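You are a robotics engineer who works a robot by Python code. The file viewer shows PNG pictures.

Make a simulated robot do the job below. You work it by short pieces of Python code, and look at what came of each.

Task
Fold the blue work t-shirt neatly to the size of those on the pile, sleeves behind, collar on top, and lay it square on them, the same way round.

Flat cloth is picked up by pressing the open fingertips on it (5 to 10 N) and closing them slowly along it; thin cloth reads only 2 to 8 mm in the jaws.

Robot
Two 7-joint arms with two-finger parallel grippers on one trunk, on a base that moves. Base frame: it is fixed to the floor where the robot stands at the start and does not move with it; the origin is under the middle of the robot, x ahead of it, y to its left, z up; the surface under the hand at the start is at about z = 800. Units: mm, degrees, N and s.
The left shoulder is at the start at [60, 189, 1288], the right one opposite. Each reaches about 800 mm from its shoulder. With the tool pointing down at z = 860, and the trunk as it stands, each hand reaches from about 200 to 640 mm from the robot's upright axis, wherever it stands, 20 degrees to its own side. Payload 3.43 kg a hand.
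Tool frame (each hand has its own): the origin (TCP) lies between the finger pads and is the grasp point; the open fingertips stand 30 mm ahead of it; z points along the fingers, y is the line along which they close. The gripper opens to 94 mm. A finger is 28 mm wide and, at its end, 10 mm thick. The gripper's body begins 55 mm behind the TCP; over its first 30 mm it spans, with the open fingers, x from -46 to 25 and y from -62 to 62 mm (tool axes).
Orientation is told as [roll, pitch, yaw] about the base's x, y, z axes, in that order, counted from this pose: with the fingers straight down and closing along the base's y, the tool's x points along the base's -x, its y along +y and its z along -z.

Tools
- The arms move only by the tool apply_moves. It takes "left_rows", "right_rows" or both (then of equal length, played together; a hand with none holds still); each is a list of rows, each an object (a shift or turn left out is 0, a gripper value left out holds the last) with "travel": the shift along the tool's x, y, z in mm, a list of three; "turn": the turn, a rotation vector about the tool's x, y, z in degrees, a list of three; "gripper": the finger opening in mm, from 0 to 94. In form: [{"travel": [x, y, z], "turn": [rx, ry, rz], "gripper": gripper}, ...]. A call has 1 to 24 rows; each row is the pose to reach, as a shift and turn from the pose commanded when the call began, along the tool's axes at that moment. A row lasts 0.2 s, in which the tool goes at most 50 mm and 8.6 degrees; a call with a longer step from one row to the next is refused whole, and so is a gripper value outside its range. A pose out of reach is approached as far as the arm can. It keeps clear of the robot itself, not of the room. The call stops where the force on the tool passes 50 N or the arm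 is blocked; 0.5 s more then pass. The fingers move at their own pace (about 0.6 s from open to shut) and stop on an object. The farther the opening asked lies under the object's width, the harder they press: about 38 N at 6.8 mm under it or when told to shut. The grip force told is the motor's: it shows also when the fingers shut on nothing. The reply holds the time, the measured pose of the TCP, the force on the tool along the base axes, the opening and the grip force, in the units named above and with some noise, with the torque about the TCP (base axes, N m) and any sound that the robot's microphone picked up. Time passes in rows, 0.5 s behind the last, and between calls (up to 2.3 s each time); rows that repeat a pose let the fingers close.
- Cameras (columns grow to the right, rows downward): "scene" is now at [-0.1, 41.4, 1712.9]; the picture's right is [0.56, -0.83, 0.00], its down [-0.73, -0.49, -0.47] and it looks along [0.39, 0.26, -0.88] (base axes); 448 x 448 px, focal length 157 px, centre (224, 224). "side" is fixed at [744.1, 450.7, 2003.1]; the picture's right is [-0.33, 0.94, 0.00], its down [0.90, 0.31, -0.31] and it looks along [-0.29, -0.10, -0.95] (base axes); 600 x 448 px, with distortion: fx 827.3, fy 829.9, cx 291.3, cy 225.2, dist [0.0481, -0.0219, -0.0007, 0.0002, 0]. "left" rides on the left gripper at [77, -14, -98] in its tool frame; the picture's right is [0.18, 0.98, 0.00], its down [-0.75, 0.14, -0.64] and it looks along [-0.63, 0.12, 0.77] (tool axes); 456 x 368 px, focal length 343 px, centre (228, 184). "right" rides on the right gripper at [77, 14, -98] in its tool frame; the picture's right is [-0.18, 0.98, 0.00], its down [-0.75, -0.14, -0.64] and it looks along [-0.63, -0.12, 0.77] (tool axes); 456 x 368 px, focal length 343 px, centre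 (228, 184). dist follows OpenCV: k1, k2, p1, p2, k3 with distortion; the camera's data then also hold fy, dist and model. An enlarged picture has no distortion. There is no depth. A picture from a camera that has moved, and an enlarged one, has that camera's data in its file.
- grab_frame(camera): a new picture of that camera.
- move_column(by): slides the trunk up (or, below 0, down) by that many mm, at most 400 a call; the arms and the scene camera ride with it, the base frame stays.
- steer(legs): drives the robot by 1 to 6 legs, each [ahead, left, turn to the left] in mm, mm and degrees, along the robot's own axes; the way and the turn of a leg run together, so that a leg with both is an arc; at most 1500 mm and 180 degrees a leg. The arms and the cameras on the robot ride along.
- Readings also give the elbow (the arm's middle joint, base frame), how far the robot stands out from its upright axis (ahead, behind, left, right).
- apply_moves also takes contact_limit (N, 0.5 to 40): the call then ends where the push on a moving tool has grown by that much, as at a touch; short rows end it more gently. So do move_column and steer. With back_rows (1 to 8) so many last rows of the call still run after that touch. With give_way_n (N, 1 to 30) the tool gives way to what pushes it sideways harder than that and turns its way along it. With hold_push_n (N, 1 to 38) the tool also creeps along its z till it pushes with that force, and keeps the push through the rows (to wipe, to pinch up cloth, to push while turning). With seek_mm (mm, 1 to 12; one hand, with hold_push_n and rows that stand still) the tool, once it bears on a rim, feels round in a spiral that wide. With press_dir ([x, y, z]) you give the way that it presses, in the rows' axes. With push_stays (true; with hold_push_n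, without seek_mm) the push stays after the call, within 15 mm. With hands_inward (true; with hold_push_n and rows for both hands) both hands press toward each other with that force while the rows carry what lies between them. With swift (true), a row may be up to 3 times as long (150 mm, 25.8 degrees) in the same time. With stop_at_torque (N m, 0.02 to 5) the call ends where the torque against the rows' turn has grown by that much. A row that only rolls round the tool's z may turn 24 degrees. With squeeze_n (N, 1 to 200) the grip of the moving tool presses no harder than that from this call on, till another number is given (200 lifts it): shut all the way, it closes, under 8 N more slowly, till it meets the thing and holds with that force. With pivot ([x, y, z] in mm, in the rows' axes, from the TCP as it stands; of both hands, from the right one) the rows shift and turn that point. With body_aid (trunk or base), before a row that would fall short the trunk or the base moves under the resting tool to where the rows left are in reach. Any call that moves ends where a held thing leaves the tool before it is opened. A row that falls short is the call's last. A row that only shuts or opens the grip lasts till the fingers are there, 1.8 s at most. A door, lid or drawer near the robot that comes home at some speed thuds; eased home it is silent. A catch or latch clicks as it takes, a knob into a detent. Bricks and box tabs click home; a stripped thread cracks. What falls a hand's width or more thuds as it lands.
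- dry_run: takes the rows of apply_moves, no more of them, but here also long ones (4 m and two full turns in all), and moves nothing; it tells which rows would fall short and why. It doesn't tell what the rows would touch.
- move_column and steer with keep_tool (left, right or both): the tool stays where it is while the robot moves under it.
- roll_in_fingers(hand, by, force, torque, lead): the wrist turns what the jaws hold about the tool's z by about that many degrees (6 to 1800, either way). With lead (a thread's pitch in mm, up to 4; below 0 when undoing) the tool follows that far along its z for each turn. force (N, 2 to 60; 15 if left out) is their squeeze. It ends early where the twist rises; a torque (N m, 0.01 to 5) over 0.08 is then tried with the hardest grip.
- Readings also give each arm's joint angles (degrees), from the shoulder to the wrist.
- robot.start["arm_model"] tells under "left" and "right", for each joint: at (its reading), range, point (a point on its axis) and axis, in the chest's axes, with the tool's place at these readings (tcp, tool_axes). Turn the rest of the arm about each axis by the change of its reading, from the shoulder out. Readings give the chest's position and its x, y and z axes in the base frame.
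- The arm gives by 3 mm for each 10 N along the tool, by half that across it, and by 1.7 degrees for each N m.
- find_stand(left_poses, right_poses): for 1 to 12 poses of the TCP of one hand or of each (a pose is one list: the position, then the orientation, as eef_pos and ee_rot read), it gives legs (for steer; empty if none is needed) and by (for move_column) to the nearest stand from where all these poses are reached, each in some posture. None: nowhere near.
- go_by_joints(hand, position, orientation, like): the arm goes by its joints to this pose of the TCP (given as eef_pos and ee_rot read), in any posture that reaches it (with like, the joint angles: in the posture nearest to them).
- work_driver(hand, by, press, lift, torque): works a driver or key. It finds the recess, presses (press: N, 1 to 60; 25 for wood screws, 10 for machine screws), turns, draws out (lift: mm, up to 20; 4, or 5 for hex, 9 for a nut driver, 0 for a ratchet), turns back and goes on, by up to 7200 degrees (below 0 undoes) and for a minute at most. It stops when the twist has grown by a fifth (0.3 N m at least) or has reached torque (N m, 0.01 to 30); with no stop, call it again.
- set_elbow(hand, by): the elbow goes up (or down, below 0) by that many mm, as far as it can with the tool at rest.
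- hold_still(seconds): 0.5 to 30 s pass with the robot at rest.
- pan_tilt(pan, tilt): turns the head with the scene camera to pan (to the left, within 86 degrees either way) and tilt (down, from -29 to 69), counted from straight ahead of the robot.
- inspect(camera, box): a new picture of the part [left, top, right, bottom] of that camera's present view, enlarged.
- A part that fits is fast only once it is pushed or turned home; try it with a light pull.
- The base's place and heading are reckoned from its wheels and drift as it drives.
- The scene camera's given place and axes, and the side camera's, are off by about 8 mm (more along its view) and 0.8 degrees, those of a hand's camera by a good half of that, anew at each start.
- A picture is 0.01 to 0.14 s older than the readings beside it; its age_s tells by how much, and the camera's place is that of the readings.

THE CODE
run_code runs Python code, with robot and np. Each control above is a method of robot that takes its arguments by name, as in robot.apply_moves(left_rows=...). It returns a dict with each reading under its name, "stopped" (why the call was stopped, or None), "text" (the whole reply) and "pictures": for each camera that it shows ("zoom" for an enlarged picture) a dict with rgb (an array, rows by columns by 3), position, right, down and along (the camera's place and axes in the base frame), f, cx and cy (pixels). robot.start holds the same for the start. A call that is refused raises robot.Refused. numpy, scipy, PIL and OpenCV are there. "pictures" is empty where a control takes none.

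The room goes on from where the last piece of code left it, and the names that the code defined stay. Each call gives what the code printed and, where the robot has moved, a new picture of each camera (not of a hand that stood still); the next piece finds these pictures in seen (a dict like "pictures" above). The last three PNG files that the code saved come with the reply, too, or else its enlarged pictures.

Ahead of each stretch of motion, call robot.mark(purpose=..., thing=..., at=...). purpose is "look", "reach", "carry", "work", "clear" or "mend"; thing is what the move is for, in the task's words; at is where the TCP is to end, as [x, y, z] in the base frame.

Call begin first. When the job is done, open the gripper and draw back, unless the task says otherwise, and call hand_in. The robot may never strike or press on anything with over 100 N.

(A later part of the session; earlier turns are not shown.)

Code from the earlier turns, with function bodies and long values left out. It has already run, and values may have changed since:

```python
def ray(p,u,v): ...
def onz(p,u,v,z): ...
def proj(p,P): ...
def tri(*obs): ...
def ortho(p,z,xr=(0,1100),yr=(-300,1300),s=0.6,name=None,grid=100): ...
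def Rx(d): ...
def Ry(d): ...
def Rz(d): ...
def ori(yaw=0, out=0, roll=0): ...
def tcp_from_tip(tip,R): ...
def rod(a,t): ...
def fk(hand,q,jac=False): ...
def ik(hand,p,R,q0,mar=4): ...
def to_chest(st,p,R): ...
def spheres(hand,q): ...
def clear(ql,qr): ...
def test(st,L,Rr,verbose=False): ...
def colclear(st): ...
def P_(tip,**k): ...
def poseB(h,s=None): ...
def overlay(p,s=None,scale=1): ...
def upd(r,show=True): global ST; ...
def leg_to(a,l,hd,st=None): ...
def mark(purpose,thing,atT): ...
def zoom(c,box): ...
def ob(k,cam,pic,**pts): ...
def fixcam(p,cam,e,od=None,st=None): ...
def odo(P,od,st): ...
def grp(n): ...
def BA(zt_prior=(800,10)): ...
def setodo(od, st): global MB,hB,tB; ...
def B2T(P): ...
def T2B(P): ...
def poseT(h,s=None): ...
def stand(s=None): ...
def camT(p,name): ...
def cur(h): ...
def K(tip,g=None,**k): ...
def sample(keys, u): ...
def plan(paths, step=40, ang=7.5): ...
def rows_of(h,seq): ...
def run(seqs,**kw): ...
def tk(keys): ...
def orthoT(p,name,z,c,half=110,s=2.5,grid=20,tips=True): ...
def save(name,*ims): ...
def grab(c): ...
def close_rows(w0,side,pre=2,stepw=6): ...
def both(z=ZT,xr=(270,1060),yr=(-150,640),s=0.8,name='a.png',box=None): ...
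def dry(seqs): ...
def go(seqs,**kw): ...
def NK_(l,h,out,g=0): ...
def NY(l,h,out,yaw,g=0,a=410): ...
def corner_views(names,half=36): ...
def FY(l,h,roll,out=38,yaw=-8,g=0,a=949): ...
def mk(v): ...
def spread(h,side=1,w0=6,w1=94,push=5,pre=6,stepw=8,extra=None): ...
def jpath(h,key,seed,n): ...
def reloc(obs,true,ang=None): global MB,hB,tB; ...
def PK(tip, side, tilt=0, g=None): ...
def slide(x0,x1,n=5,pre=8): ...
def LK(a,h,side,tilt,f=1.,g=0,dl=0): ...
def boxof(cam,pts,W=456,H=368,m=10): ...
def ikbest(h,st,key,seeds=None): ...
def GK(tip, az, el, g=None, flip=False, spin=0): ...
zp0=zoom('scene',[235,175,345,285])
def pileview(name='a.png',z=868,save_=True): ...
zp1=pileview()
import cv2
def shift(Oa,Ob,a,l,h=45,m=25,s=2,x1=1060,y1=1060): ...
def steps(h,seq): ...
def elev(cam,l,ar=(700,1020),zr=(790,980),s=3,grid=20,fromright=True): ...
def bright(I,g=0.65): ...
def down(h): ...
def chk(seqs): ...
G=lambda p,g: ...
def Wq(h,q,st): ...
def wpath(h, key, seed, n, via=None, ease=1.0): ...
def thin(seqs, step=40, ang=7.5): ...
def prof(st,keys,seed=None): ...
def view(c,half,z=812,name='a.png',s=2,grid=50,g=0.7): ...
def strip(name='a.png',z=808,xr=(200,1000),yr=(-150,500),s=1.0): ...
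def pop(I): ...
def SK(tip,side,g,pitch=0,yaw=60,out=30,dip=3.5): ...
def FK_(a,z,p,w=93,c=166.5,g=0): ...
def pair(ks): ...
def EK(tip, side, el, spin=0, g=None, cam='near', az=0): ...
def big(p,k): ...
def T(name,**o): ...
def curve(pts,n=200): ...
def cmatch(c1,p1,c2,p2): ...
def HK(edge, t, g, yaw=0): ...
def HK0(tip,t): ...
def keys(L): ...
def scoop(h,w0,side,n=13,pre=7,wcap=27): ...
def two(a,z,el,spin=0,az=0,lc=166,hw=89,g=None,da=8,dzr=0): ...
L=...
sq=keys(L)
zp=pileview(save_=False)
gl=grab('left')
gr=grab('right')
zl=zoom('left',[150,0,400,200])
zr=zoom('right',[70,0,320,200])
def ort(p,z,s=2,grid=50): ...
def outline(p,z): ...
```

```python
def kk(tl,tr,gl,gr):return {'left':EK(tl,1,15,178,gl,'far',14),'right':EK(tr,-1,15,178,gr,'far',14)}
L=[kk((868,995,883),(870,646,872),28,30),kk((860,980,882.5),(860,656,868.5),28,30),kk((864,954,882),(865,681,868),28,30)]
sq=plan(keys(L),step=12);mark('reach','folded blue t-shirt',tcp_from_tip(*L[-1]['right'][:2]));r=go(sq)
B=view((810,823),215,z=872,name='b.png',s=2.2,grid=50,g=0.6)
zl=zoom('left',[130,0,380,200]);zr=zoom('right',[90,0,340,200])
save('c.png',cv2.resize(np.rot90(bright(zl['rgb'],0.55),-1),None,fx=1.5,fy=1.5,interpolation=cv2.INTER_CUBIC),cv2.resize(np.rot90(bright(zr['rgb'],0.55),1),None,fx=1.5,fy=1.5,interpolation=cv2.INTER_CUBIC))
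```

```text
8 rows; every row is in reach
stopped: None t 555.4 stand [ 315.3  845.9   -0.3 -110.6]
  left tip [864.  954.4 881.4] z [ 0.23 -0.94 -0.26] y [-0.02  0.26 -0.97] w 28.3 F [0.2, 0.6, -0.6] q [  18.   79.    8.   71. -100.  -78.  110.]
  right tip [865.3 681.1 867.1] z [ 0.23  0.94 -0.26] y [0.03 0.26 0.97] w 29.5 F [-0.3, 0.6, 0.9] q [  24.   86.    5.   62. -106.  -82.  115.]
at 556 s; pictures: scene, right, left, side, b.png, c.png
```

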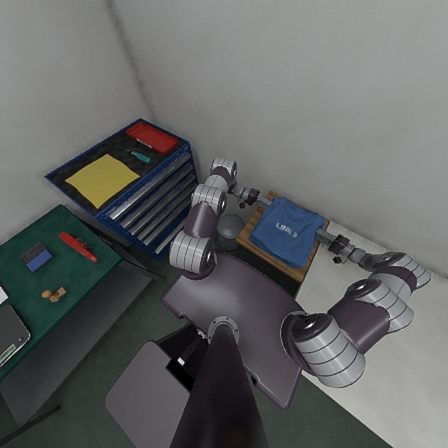

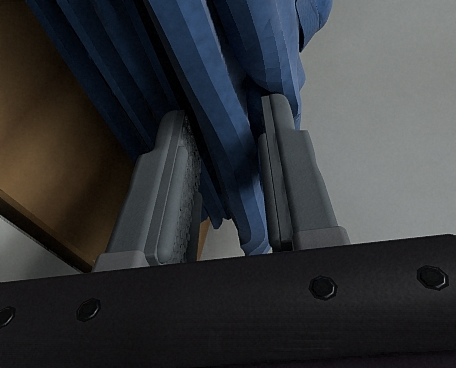

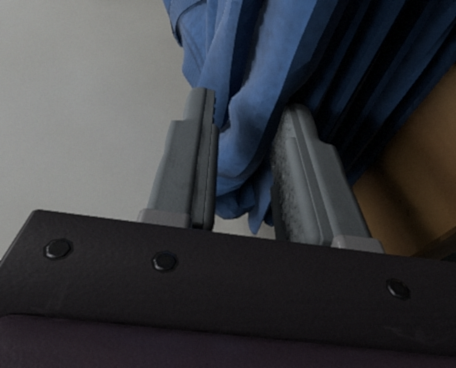

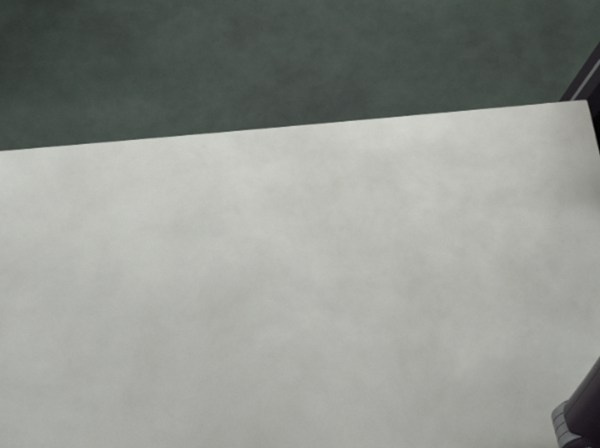

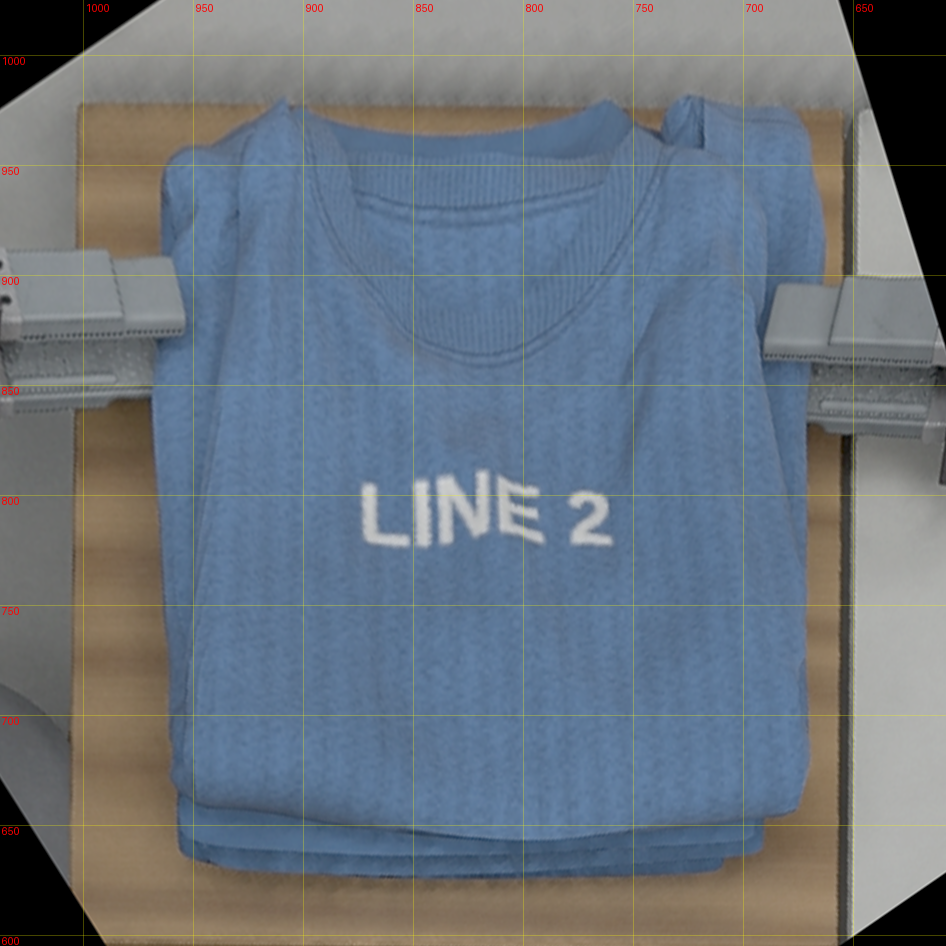

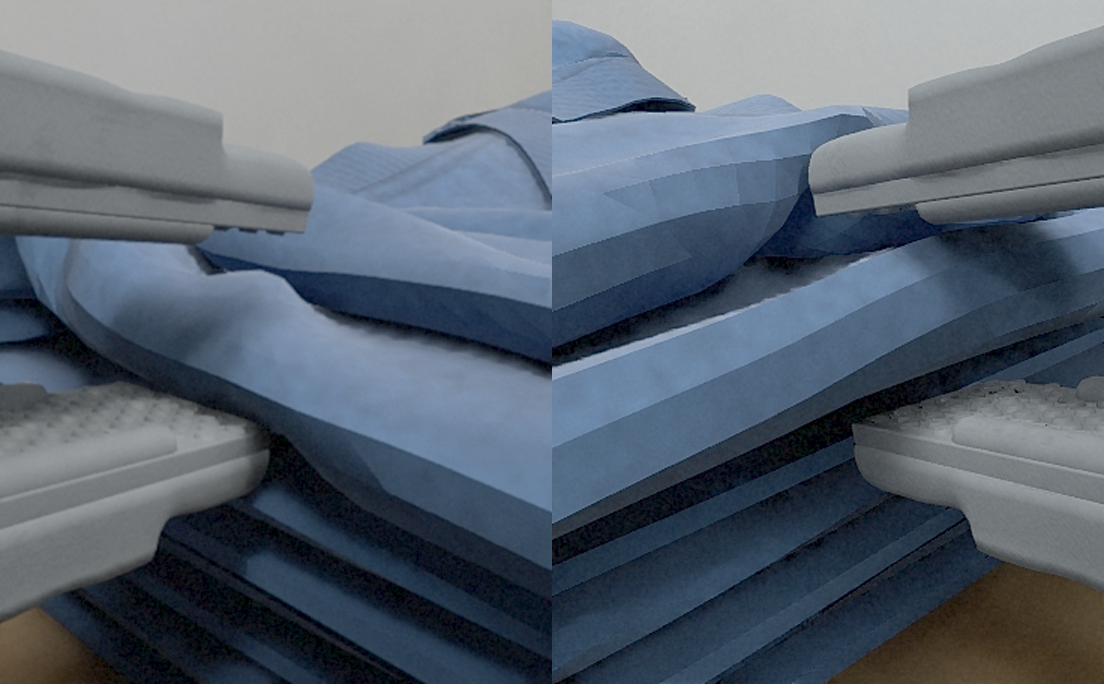

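```python
L=[kk((864,953,881),(865,682,869),22,23),kk((864,952,880),(865,682.5,871),15,15)]+[kk((864,952,880),(865,682.5,872),0,0)]*4
L+=[kk((864,952+13*s,880+6*min(1,2*s)),(865,682.5+15*s,872+12*min(1,2*s)),0,0) for s in np.linspace(0,1,7)[1:]]
sq=keys(L);mark('work','folded blue t-shirt',tcp_from_tip(*L[-1]['right'][:2]));r=run(sq,squeeze_n=10)
B=view((810,823),215,z=872,name='b.png',s=2.2,grid=50,g=0.6)
M=outline(pileview(save_=False),872)
```

```text
stopped: None t 558.3 stand [ 315.3  845.9   -0.3 -110.6]
  left tip [863.6 964.9 886.3] z [ 0.23 -0.94 -0.26] y [-0.03  0.26 -0.97] w 4.1 F [0.5, -1.1, -0.9] q [  20.   79.    8.   71. -101.  -78.  111.]
  right tip [864.8 697.9 885. ] z [ 0.24  0.94 -0.26] y [0.02 0.26 0.97] w 4.3 F [-0.3, 0.5, 0.7] q [  23.   81.    7.   67. -104.  -80.  113.]
rect ((216.5, 214.0), (356.0, 311.0), 90.0) area 98966
670 673 959 286 816.0
700 671 961 290 816.0
750 674 966 292 820.0
800 678 972 294 825.0
850 680 981 301 830.5
900 673 973 300 823.0
930 672 965 293 818.5
950 672 968 296 820.0
at 558 s; pictures: scene, right, left, side, b.png
```

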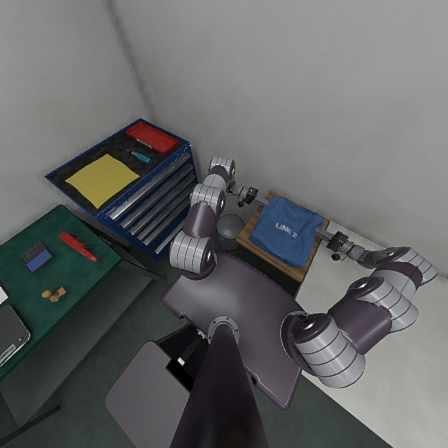

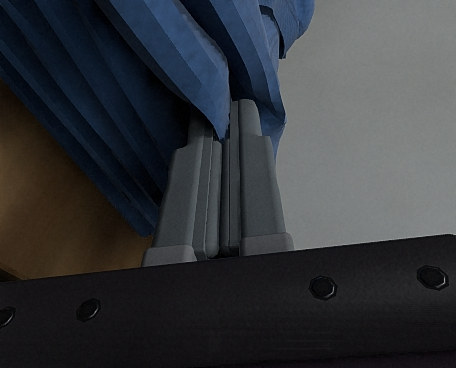

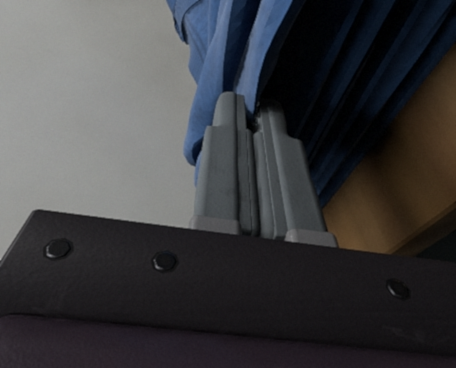

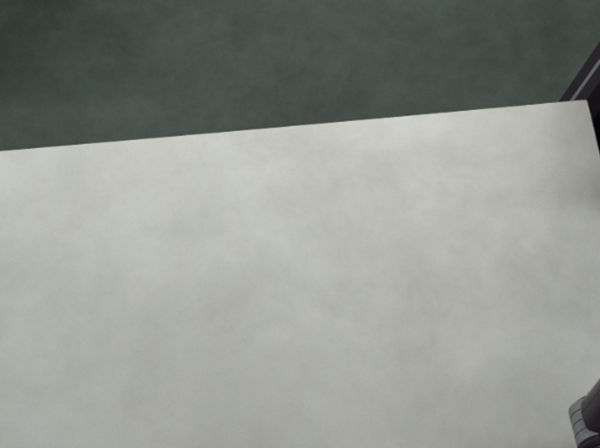

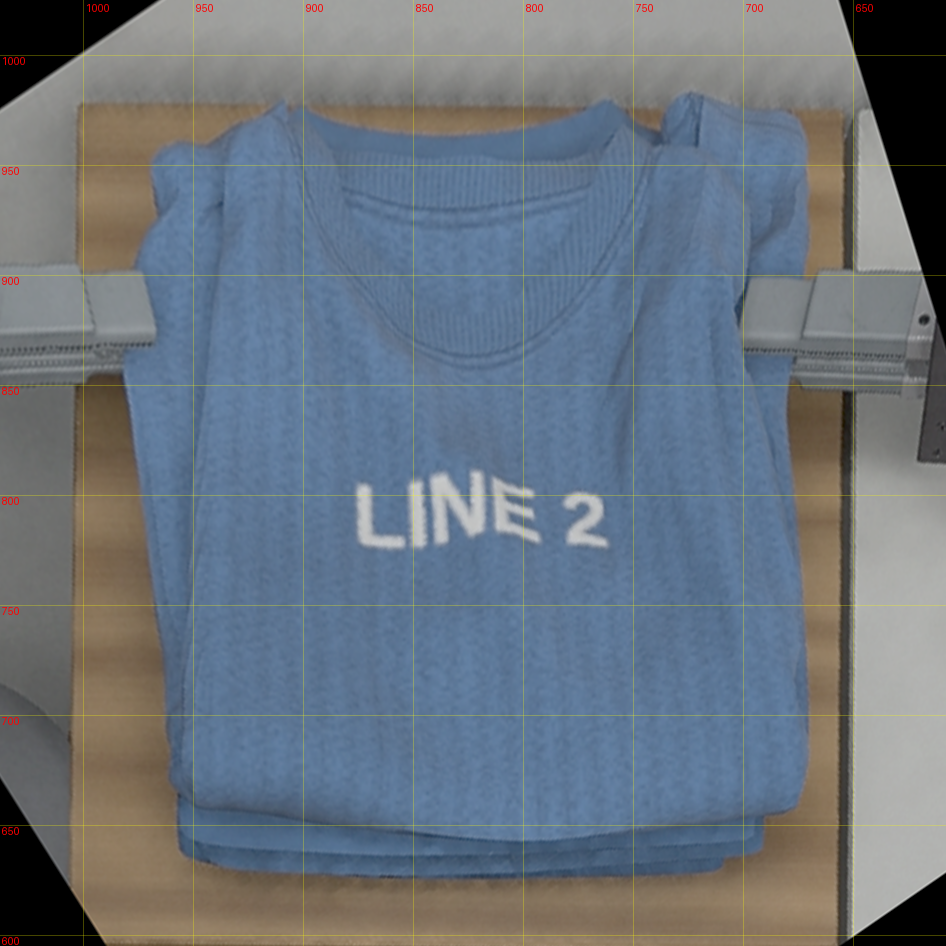

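```python
L=[kk((864,965+13*s,886+6*s),(865,697.5+13*s,884+7*s),0,0) for s in np.linspace(0,1,5)[1:]]
sq=keys(L);r=run(sq,squeeze_n=10)
B=view((810,823),215,z=872,name='b.png',s=2.2,grid=50,g=0.6)
M=outline(pileview(save_=False),872)
```

```text
stopped: None t 559.7 stand [ 315.3  845.9   -0.3 -110.6]
  left tip [863.7 977.7 891.7] z [ 0.23 -0.94 -0.26] y [-0.03  0.26 -0.97] w 4.1 F [0.7, -1.3, -0.7] q [  21.   78.    7.   71. -102.  -79.  112.]
  right tip [864.9 710.5 890.6] z [ 0.23  0.94 -0.26] y [0.03 0.26 0.96] w 4.3 F [0.1, 0.4, 0.3] q [  21.   79.    7.   69. -103.  -79.  113.]
rect ((227.56640625, 216.22193908691406), (360.7074279785156, 318.4061584472656), 89.77263641357422) area 100132
670 681 967 286 824.0
700 678 970 292 824.0
750 681 977 296 829.0
800 687 984 297 835.5
850 691 994 303 842.5
900 708 986 278 847.0
930 683 981 298 832.0
950 681 982 301 831.5
at 561 s; pictures: scene, right, left, side, b.png
```

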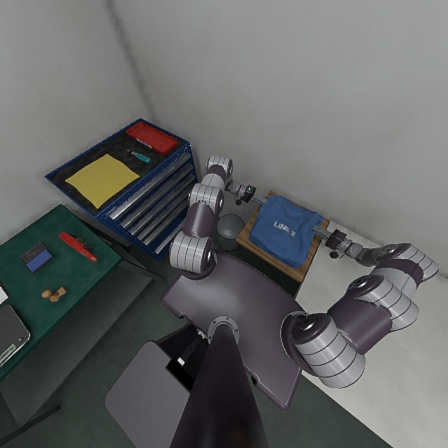

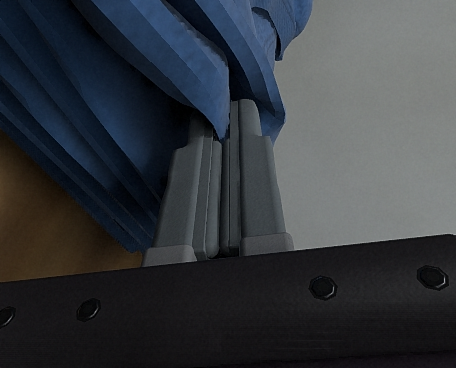

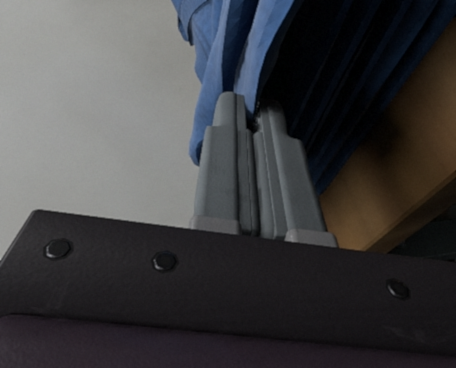

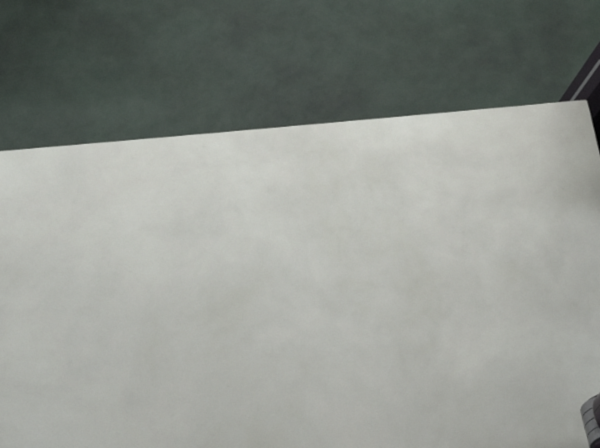

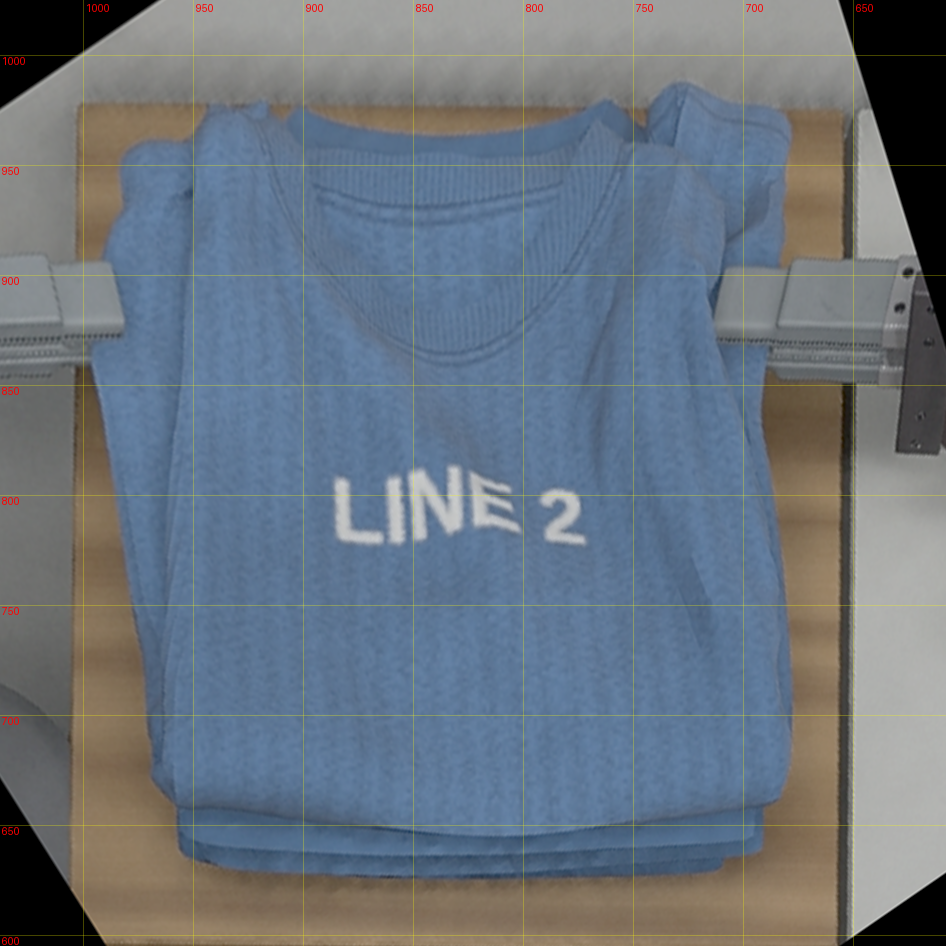

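```python
L=[kk((864,978-18*s,892-12*s),(865,710.5-13*s,891-13*s),0,0) for s in np.linspace(0,1,6)[1:]]
r=run(keys(L),squeeze_n=10)
if not r['stopped']:
    L=[kk((864,960,881),(865,697.5,879),16,16),kk((864,961,882),(865,696.5,880),22,22),kk((863.5,963,882),(864.5,694,879),24,24)]
    L+=[kk((863.5-0.2*d,963+d,882+0.05*d),(864.5-0.2*d,694-d,879-min(d,20)*0.25),26,28) for d in(6,14,24,38,55)]
    mark('clear','folded blue t-shirt',tcp_from_tip(*L[-1]['right'][:2]));r=run(keys(L),squeeze_n=200)
B=view((810,823),215,z=872,name='b.png',s=2.2,grid=50,g=0.6)
zp=pileview(save_=False);M=outline(zp,872)
zl=zoom('left',[130,0,380,200]);zr=zoom('right',[90,0,340,200])
save('c.png',cv2.resize(np.rot90(bright(zl['rgb'],0.55),-1),None,fx=1.5,fy=1.5,interpolation=cv2.INTER_CUBIC),cv2.resize(np.rot90(bright(zr['rgb'],0.55),1),None,fx=1.5,fy=1.5,interpolation=cv2.INTER_CUBIC))
```

```text
stopped: None t 563.8 stand [ 315.3  845.9   -0.3 -110.6]
  left tip [864.7 960.  880.6] z [ 0.23 -0.94 -0.26] y [-0.03  0.26 -0.97] w 4.1 F [0.6, -0.4, -0.4] q [  19.   80.    8.   70. -100.  -78.  111.]
  right tip [864.9 697.3 877.9] z [ 0.23  0.94 -0.26] y [0.03 0.26 0.97] w 4.3 F [-0.2, 0.9, 0.7] q [  23.   82.    6.   66. -104.  -80.  114.]
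stopped: None t 566.5 stand [ 315.3  845.9   -0.3 -110.8]
  left tip [ 852.  1017.3  884.9] z [ 0.23 -0.94 -0.26] y [-0.02  0.26 -0.96] w 26.3 F [0.5, -0.4, -0.3] q [  26.   80.    7.   68. -107.  -81.  112.]
  right tip [853.9 642.1 877.1] z [ 0.24  0.94 -0.25] y [0.03 0.25 0.97] w 27.0 F [-1.4, 6.8, 8.7] q [  29.   86.    4.   60. -110.  -85.  117.]
rect ((177.23129272460938, 228.74020385742188), (308.6705322265625, 359.03961181640625), 9.211027145385742) area 99914
670 667 933 266 800.0
700 659 942 283 800.5
750 651 945 294 798.0
800 643 941 298 792.0
850 630 936 306 783.0
900 618 928 310 773.0
930 618 918 300 768.0
950 624 914 290 769.0
at 567 s; pictures: scene, right, left, side, b.png, c.png
```

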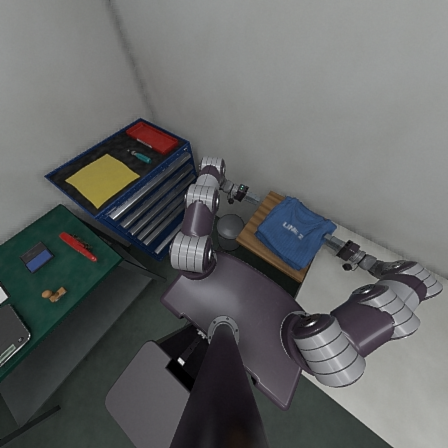

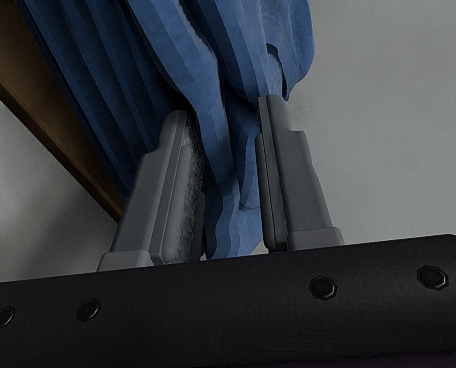

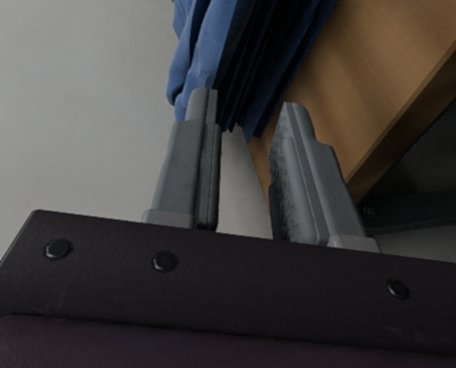

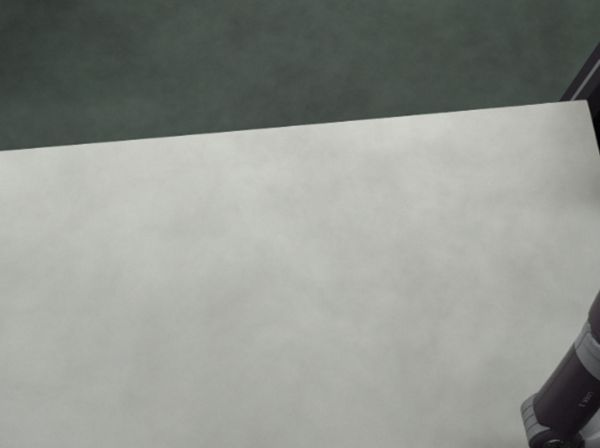

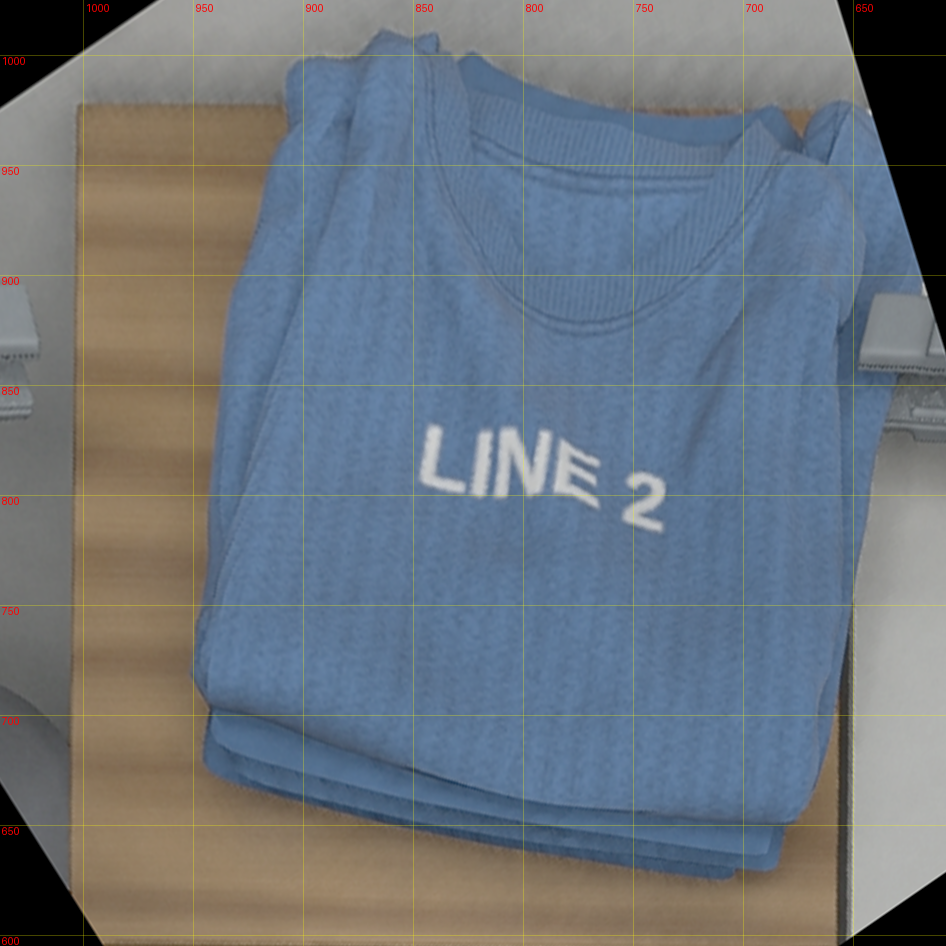

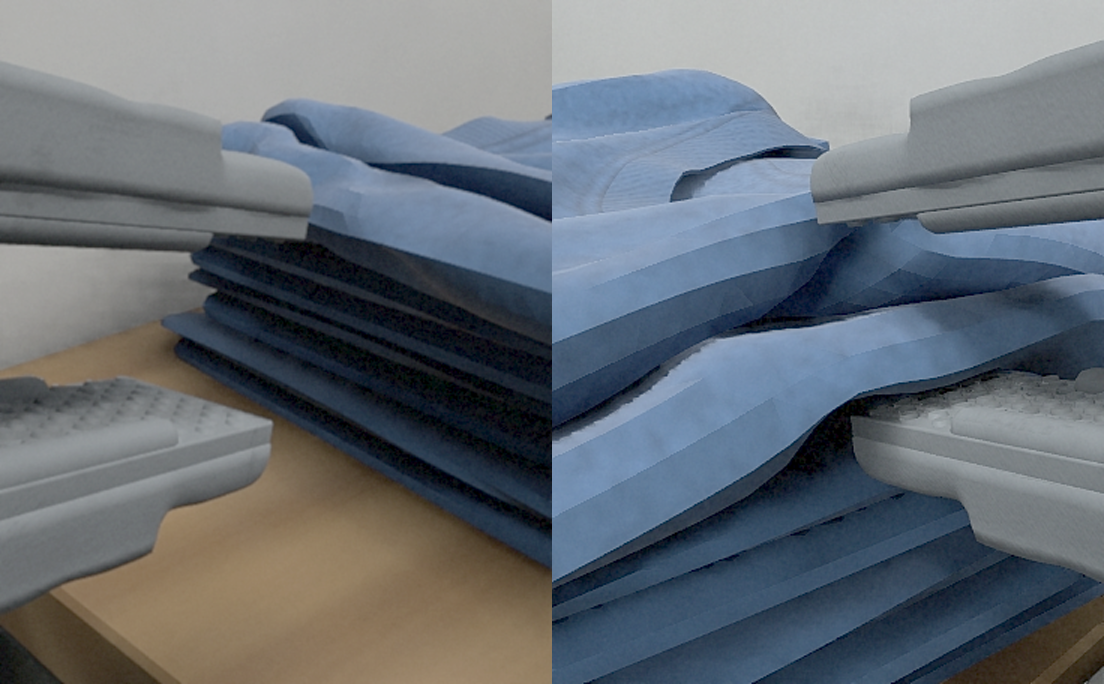

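```python
c=cur('right');sq={'right':[(c[0]+np.array([7.2,36,0])*s,c[1],None) for s in np.linspace(0,1,9)[1:]]}
mark('mend','pile of folded shirts',tcp_from_tip(c[0]+[10,53,0],c[1]));r=run(sq)
B=view((820,810),235,z=872,name='b.png',s=2.0,grid=50,g=0.6)
zr=zoom('right',[90,0,340,200]);save('c.png',cv2.resize(np.rot90(bright(zr['rgb'],0.55),1),None,fx=1.5,fy=1.5,interpolation=cv2.INTER_CUBIC))
```

```text
stopped: None t 568.5 stand [ 315.3  845.9   -0.3 -110.9]
  left tip [ 851.8 1015.7  885.5] z [ 0.23 -0.94 -0.26] y [-0.02  0.26 -0.96] w 26.3 F [0.5, -0.8, -0.4] q [  26.   80.    7.   68. -107.  -81.  112.]
  right tip [860.6 671.  876.5] z [ 0.23  0.94 -0.26] y [0.03 0.26 0.97] w 27.2 F [2.4, -6.5, 10.7] q [  26.   84.    6.   63. -107.  -82.  116.]
at 569 s; pictures: scene, right, side, b.png, c.png
```

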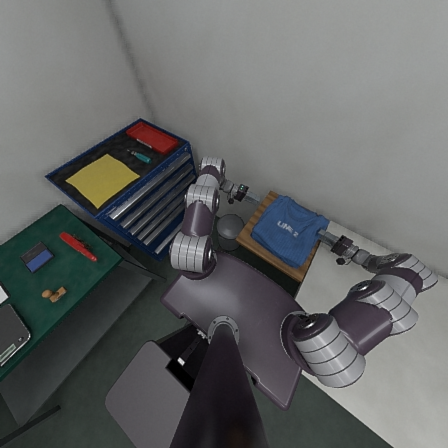

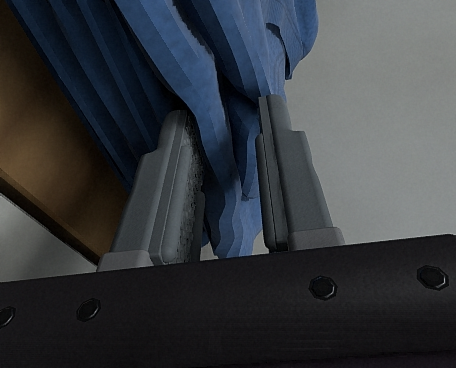

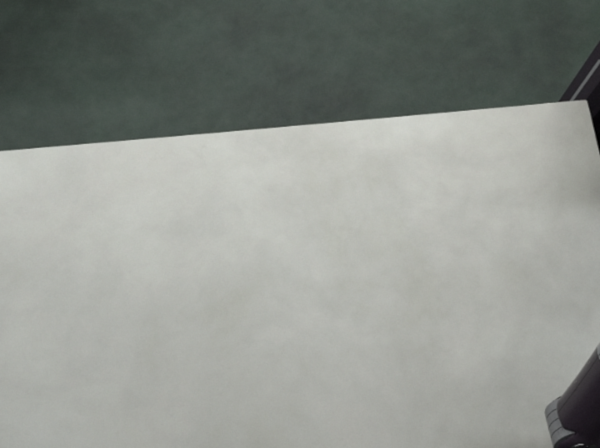

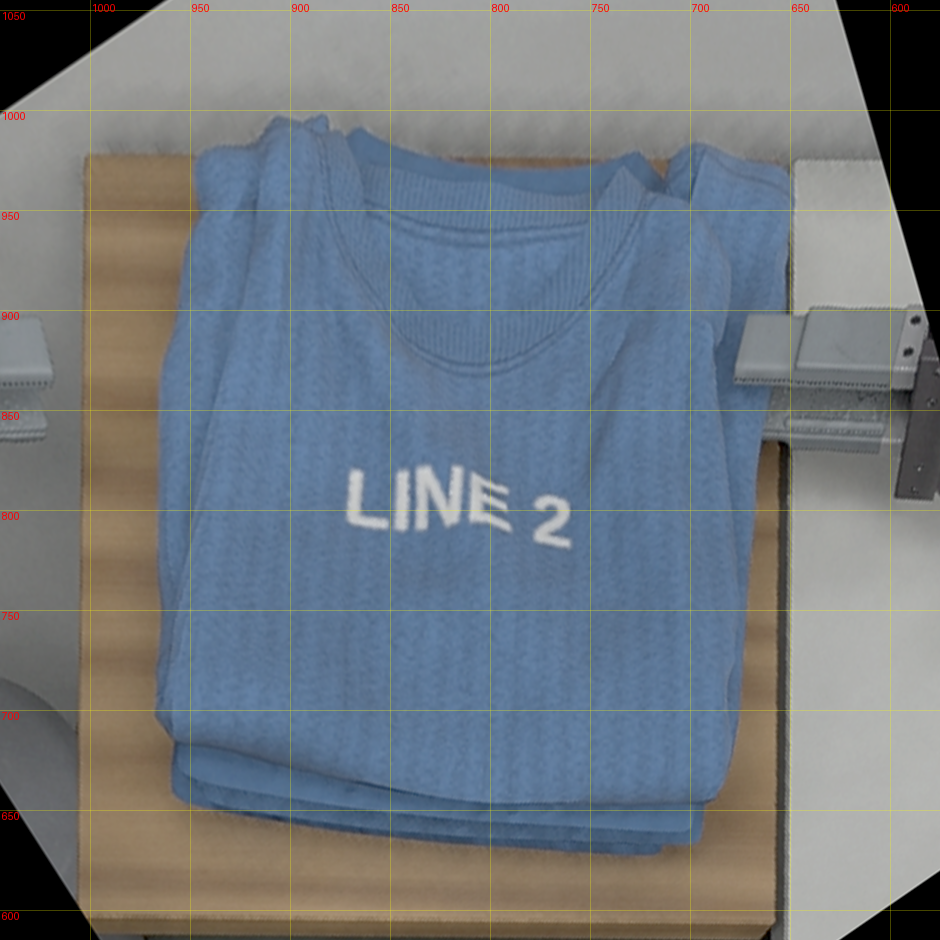

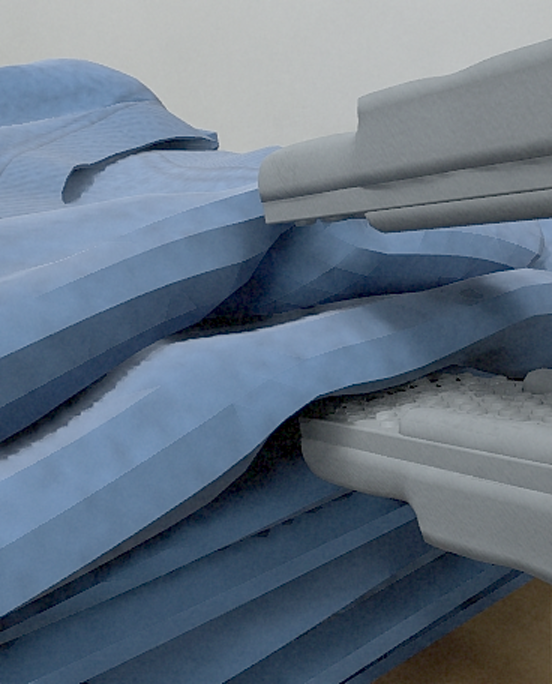

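```python
c=cur('right');sq={'right':[(c[0]+np.array([2,19,0])*s,c[1],None) for s in np.linspace(0,1,6)[1:]]}
sq['right']+=[(c[0]+np.array([2,19,0]),c[1],None),(c[0]+np.array([2,17,3]),c[1],None),(c[0]+np.array([2,15,6]),c[1],None),(c[0]+np.array([2,14,9]),c[1],None)]
r=run(sq)
B=view((820,810),235,z=872,name='b.png',s=2.0,grid=50,g=0.6)
zr=zoom('right',[90,0,340,200]);save('c.png',cv2.resize(np.rot90(bright(zr['rgb'],0.55),1),None,fx=1.5,fy=1.5,interpolation=cv2.INTER_CUBIC))
```

```text
stopped: None t 570.7 stand [ 315.3  846.    -0.3 -110.7]
  left tip [ 852.3 1016.9  885. ] z [ 0.23 -0.94 -0.26] y [-0.02  0.26 -0.96] w 26.3 F [0.6, -0.7, -0.2] q [  26.   80.    7.   68. -107.  -81.  112.]
  right tip [863.  689.6 882.7] z [ 0.23  0.94 -0.26] y [0.03 0.26 0.97] w 28.3 F [0.0, 0.8, 0.8] q [  24.   81.    7.   66. -105.  -81.  114.]
at 571 s; pictures: scene, right, side, b.png, c.png
```

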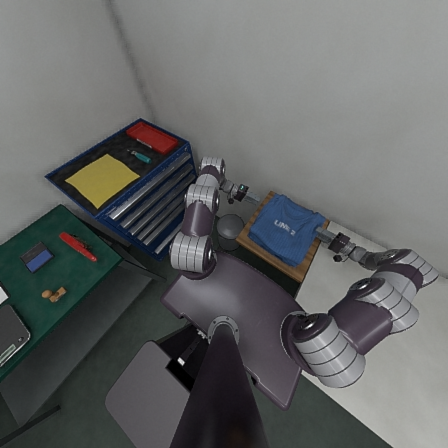

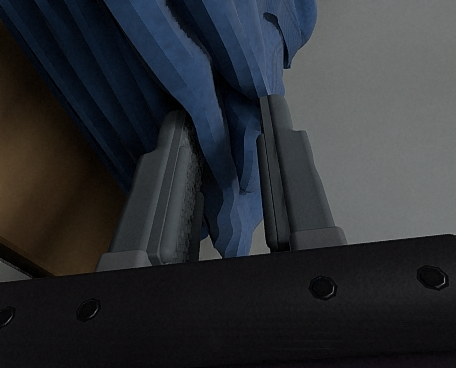

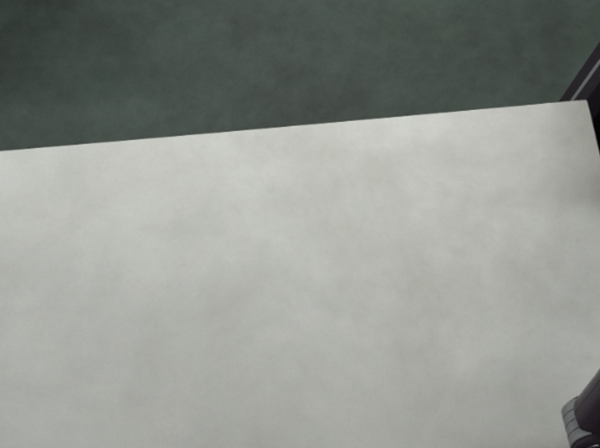

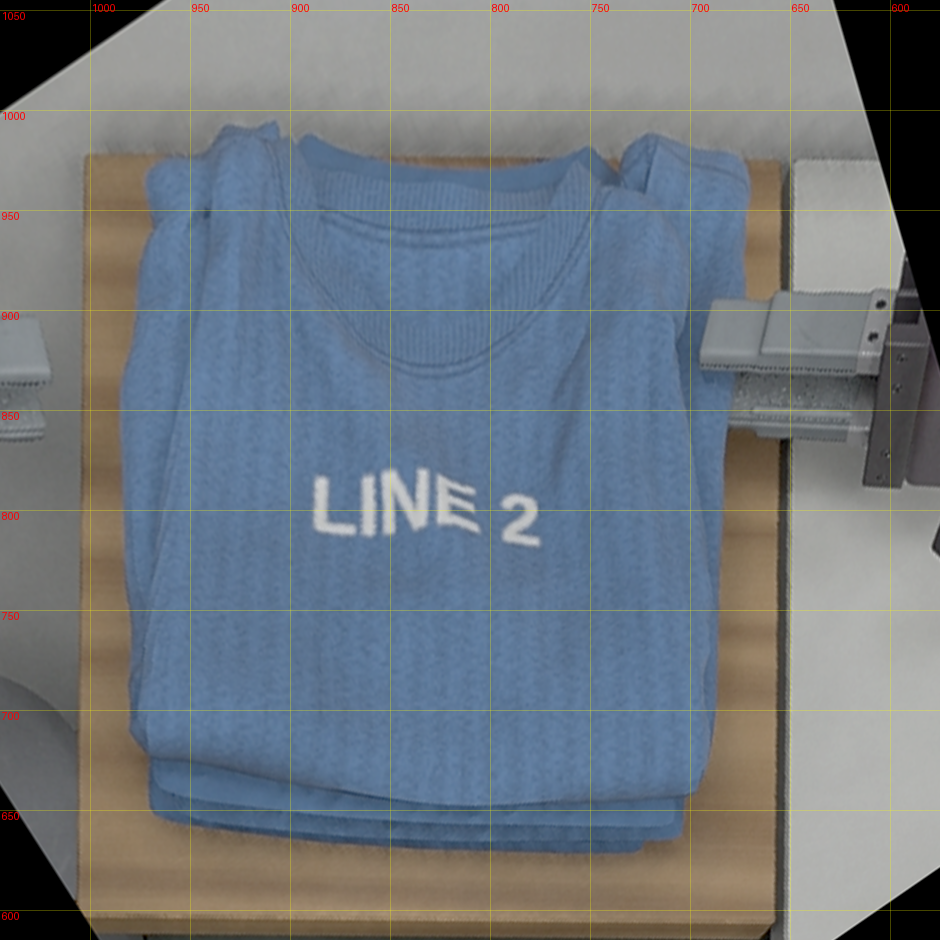

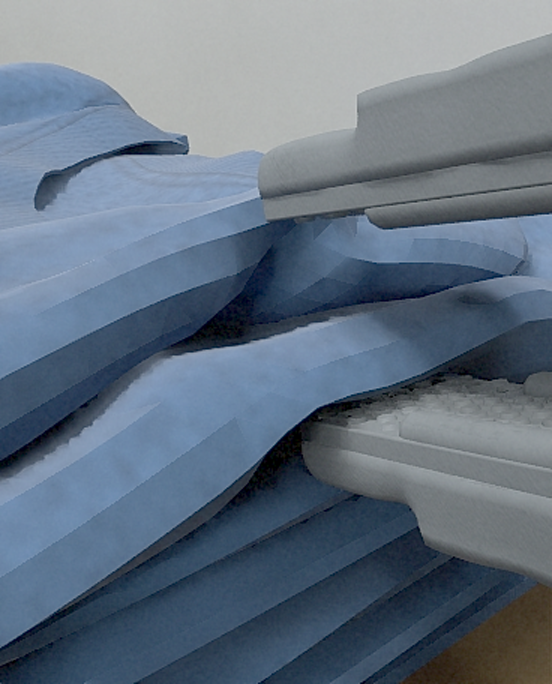

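```python
c=cur('right');sq={'right':[(c[0]+np.array(d,float),c[1],g) for d,g in(((-1,-5,0.5),None),((-2,-11,0.5),None),((-4,-18,-1),None),((-6,-27,-4),None),((-8,-38,-4),None),((-11,-52,-2),None))]}
mark('clear','folded blue t-shirt',tcp_from_tip(*sq['right'][-1][:2]));r=run(sq,contact_limit=3)
B=view((815,825),225,z=872,name='b.png',s=2.1,grid=50,g=0.6)
zp=pileview(save_=False);M=outline(zp,872);save('a.png',cv2.resize(bright(zp['rgb'],0.65),None,fx=2,fy=2,interpolation=cv2.INTER_CUBIC))
zl=zoom('left',[130,0,380,200]);zr=zoom('right',[90,0,340,200])
save('c.png',cv2.resize(np.rot90(bright(zl['rgb'],0.55),-1),None,fx=1.5,fy=1.5,interpolation=cv2.INTER_CUBIC),cv2.resize(np.rot90(bright(zr['rgb'],0.55),1),None,fx=1.5,fy=1.5,interpolation=cv2.INTER_CUBIC))
```

```text
stopped: None t 573.4 stand [ 315.3  845.9   -0.3 -110.6]
  left tip [ 852.3 1016.5  884.9] z [ 0.23 -0.94 -0.26] y [-0.03  0.26 -0.96] w 26.3 F [0.7, -0.6, -0.5] q [  26.   80.    7.   68. -107.  -81.  112.]
  right tip [851.1 636.9 880.7] z [ 0.23  0.94 -0.26] y [0.03 0.26 0.97] w 28.3 F [-0.1, 0.7, 0.6] q [  30.   84.    5.   61. -111.  -85.  117.]
rect ((220.70237731933594, 221.73855590820312), (310.0015869140625, 361.23291015625), 2.2025983333587646) area 101932
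670 693 969 276 831.0
700 687 979 292 833.0
750 686 979 293 832.5
800 684 982 298 833.0
850 680 984 304 832.0
900 673 976 303 824.5
930 673 972 299 822.5
950 672 968 296 820.0
at 573 s; pictures: scene, right, side, b.png, a.png, c.png
```

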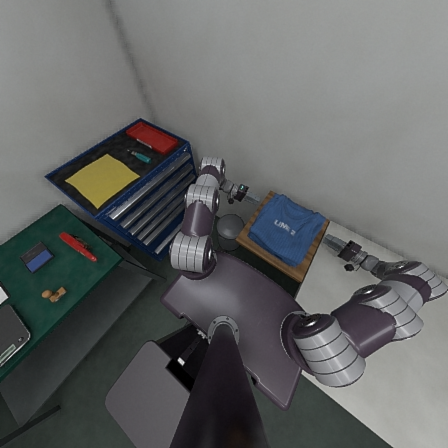

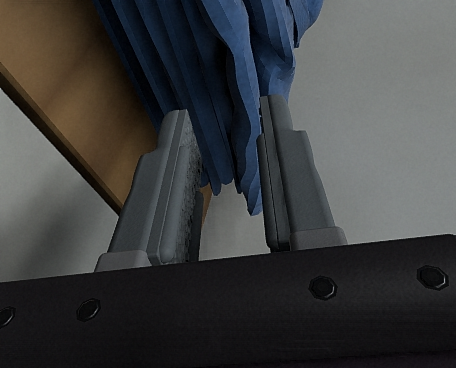

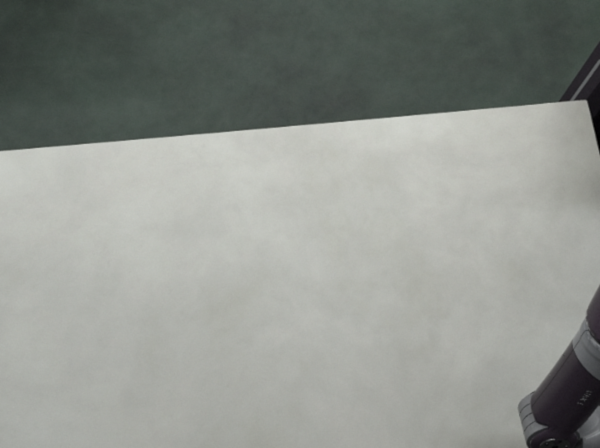

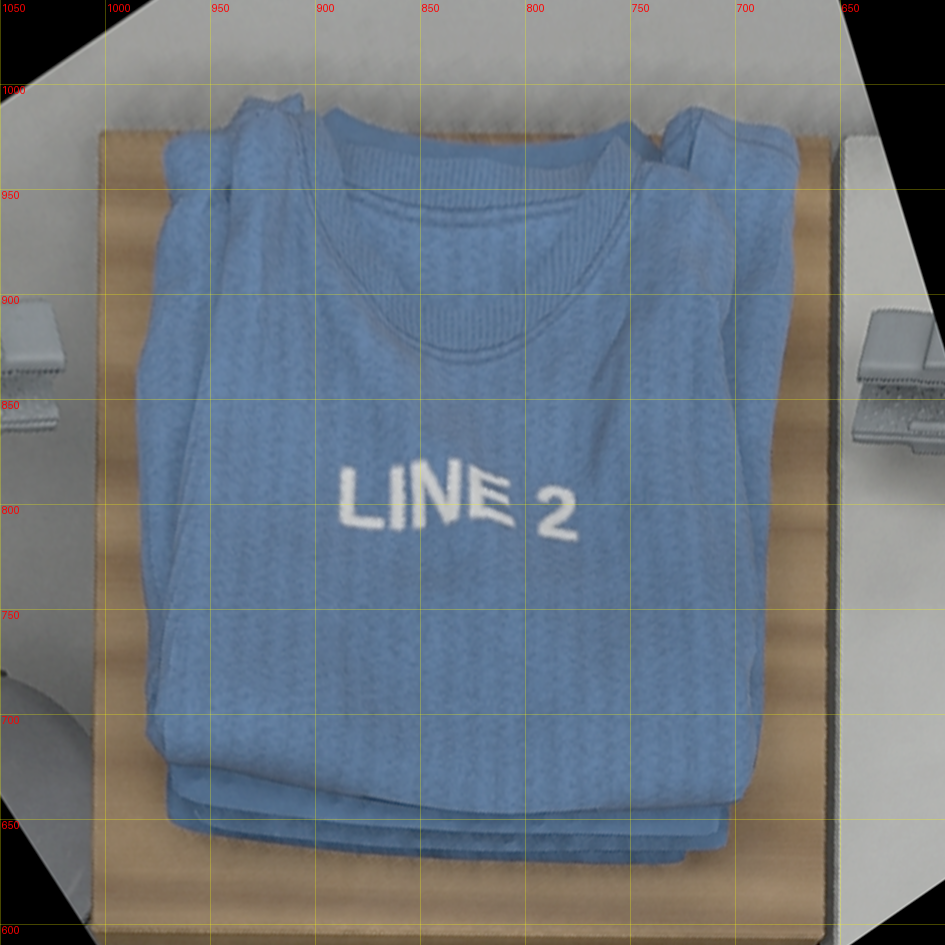

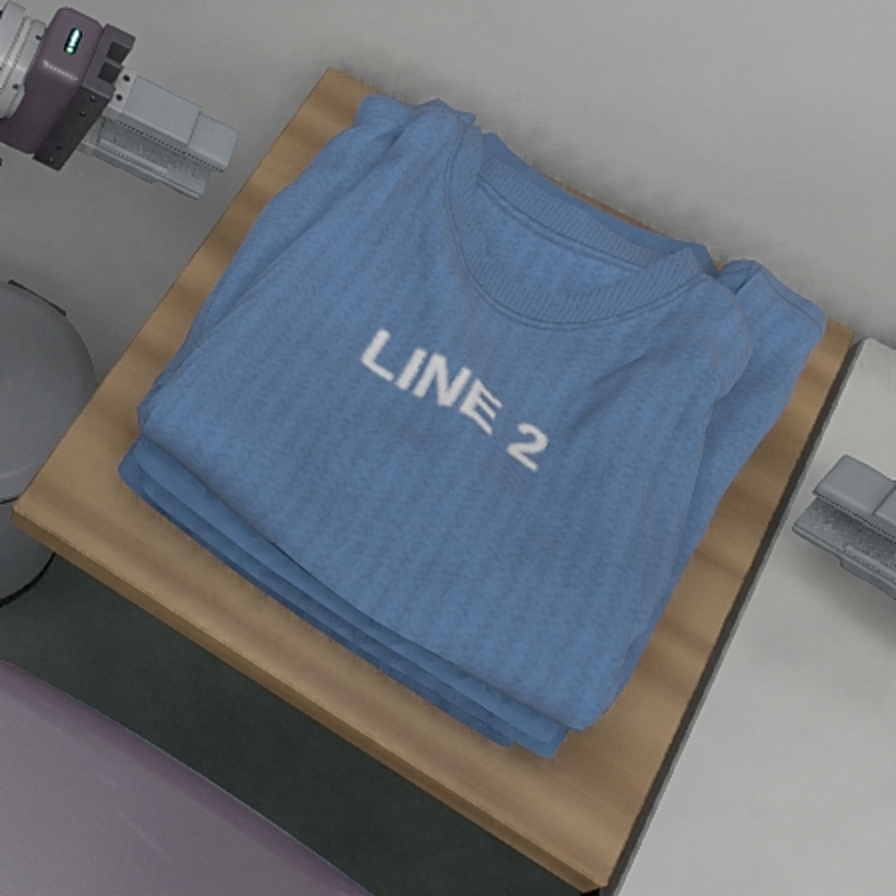

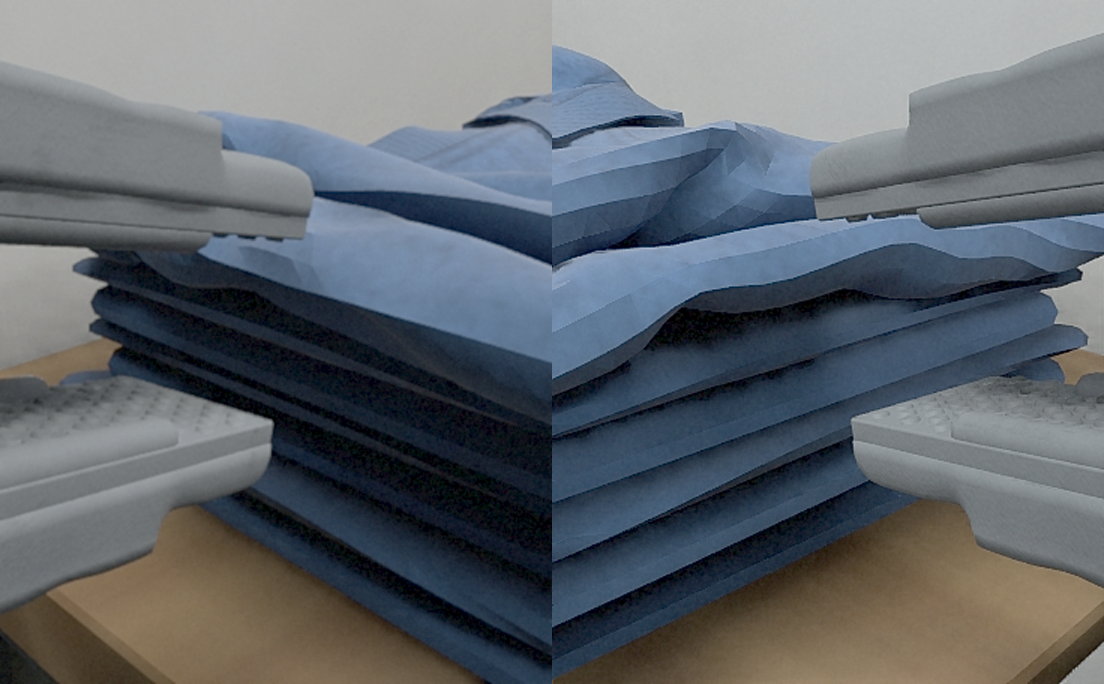

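```python
gl=grab('left');gr=grab('right')
save('b.png',elev(camT(gl,'left'),982,ar=(790,990),zr=(820,915),s=4.5,grid=10),elev(camT(gr,'right'),675,ar=(790,990),zr=(820,915),s=4.5,grid=10))
A=view((860,965),75,z=872,name=None,s=5,grid=20,g=0.6);B=view((910,695),75,z=868,name=None,s=5,grid=20,g=0.6);save('a.png',A,B)
```

```text
at 573 s; pictures: b.png, a.png
```

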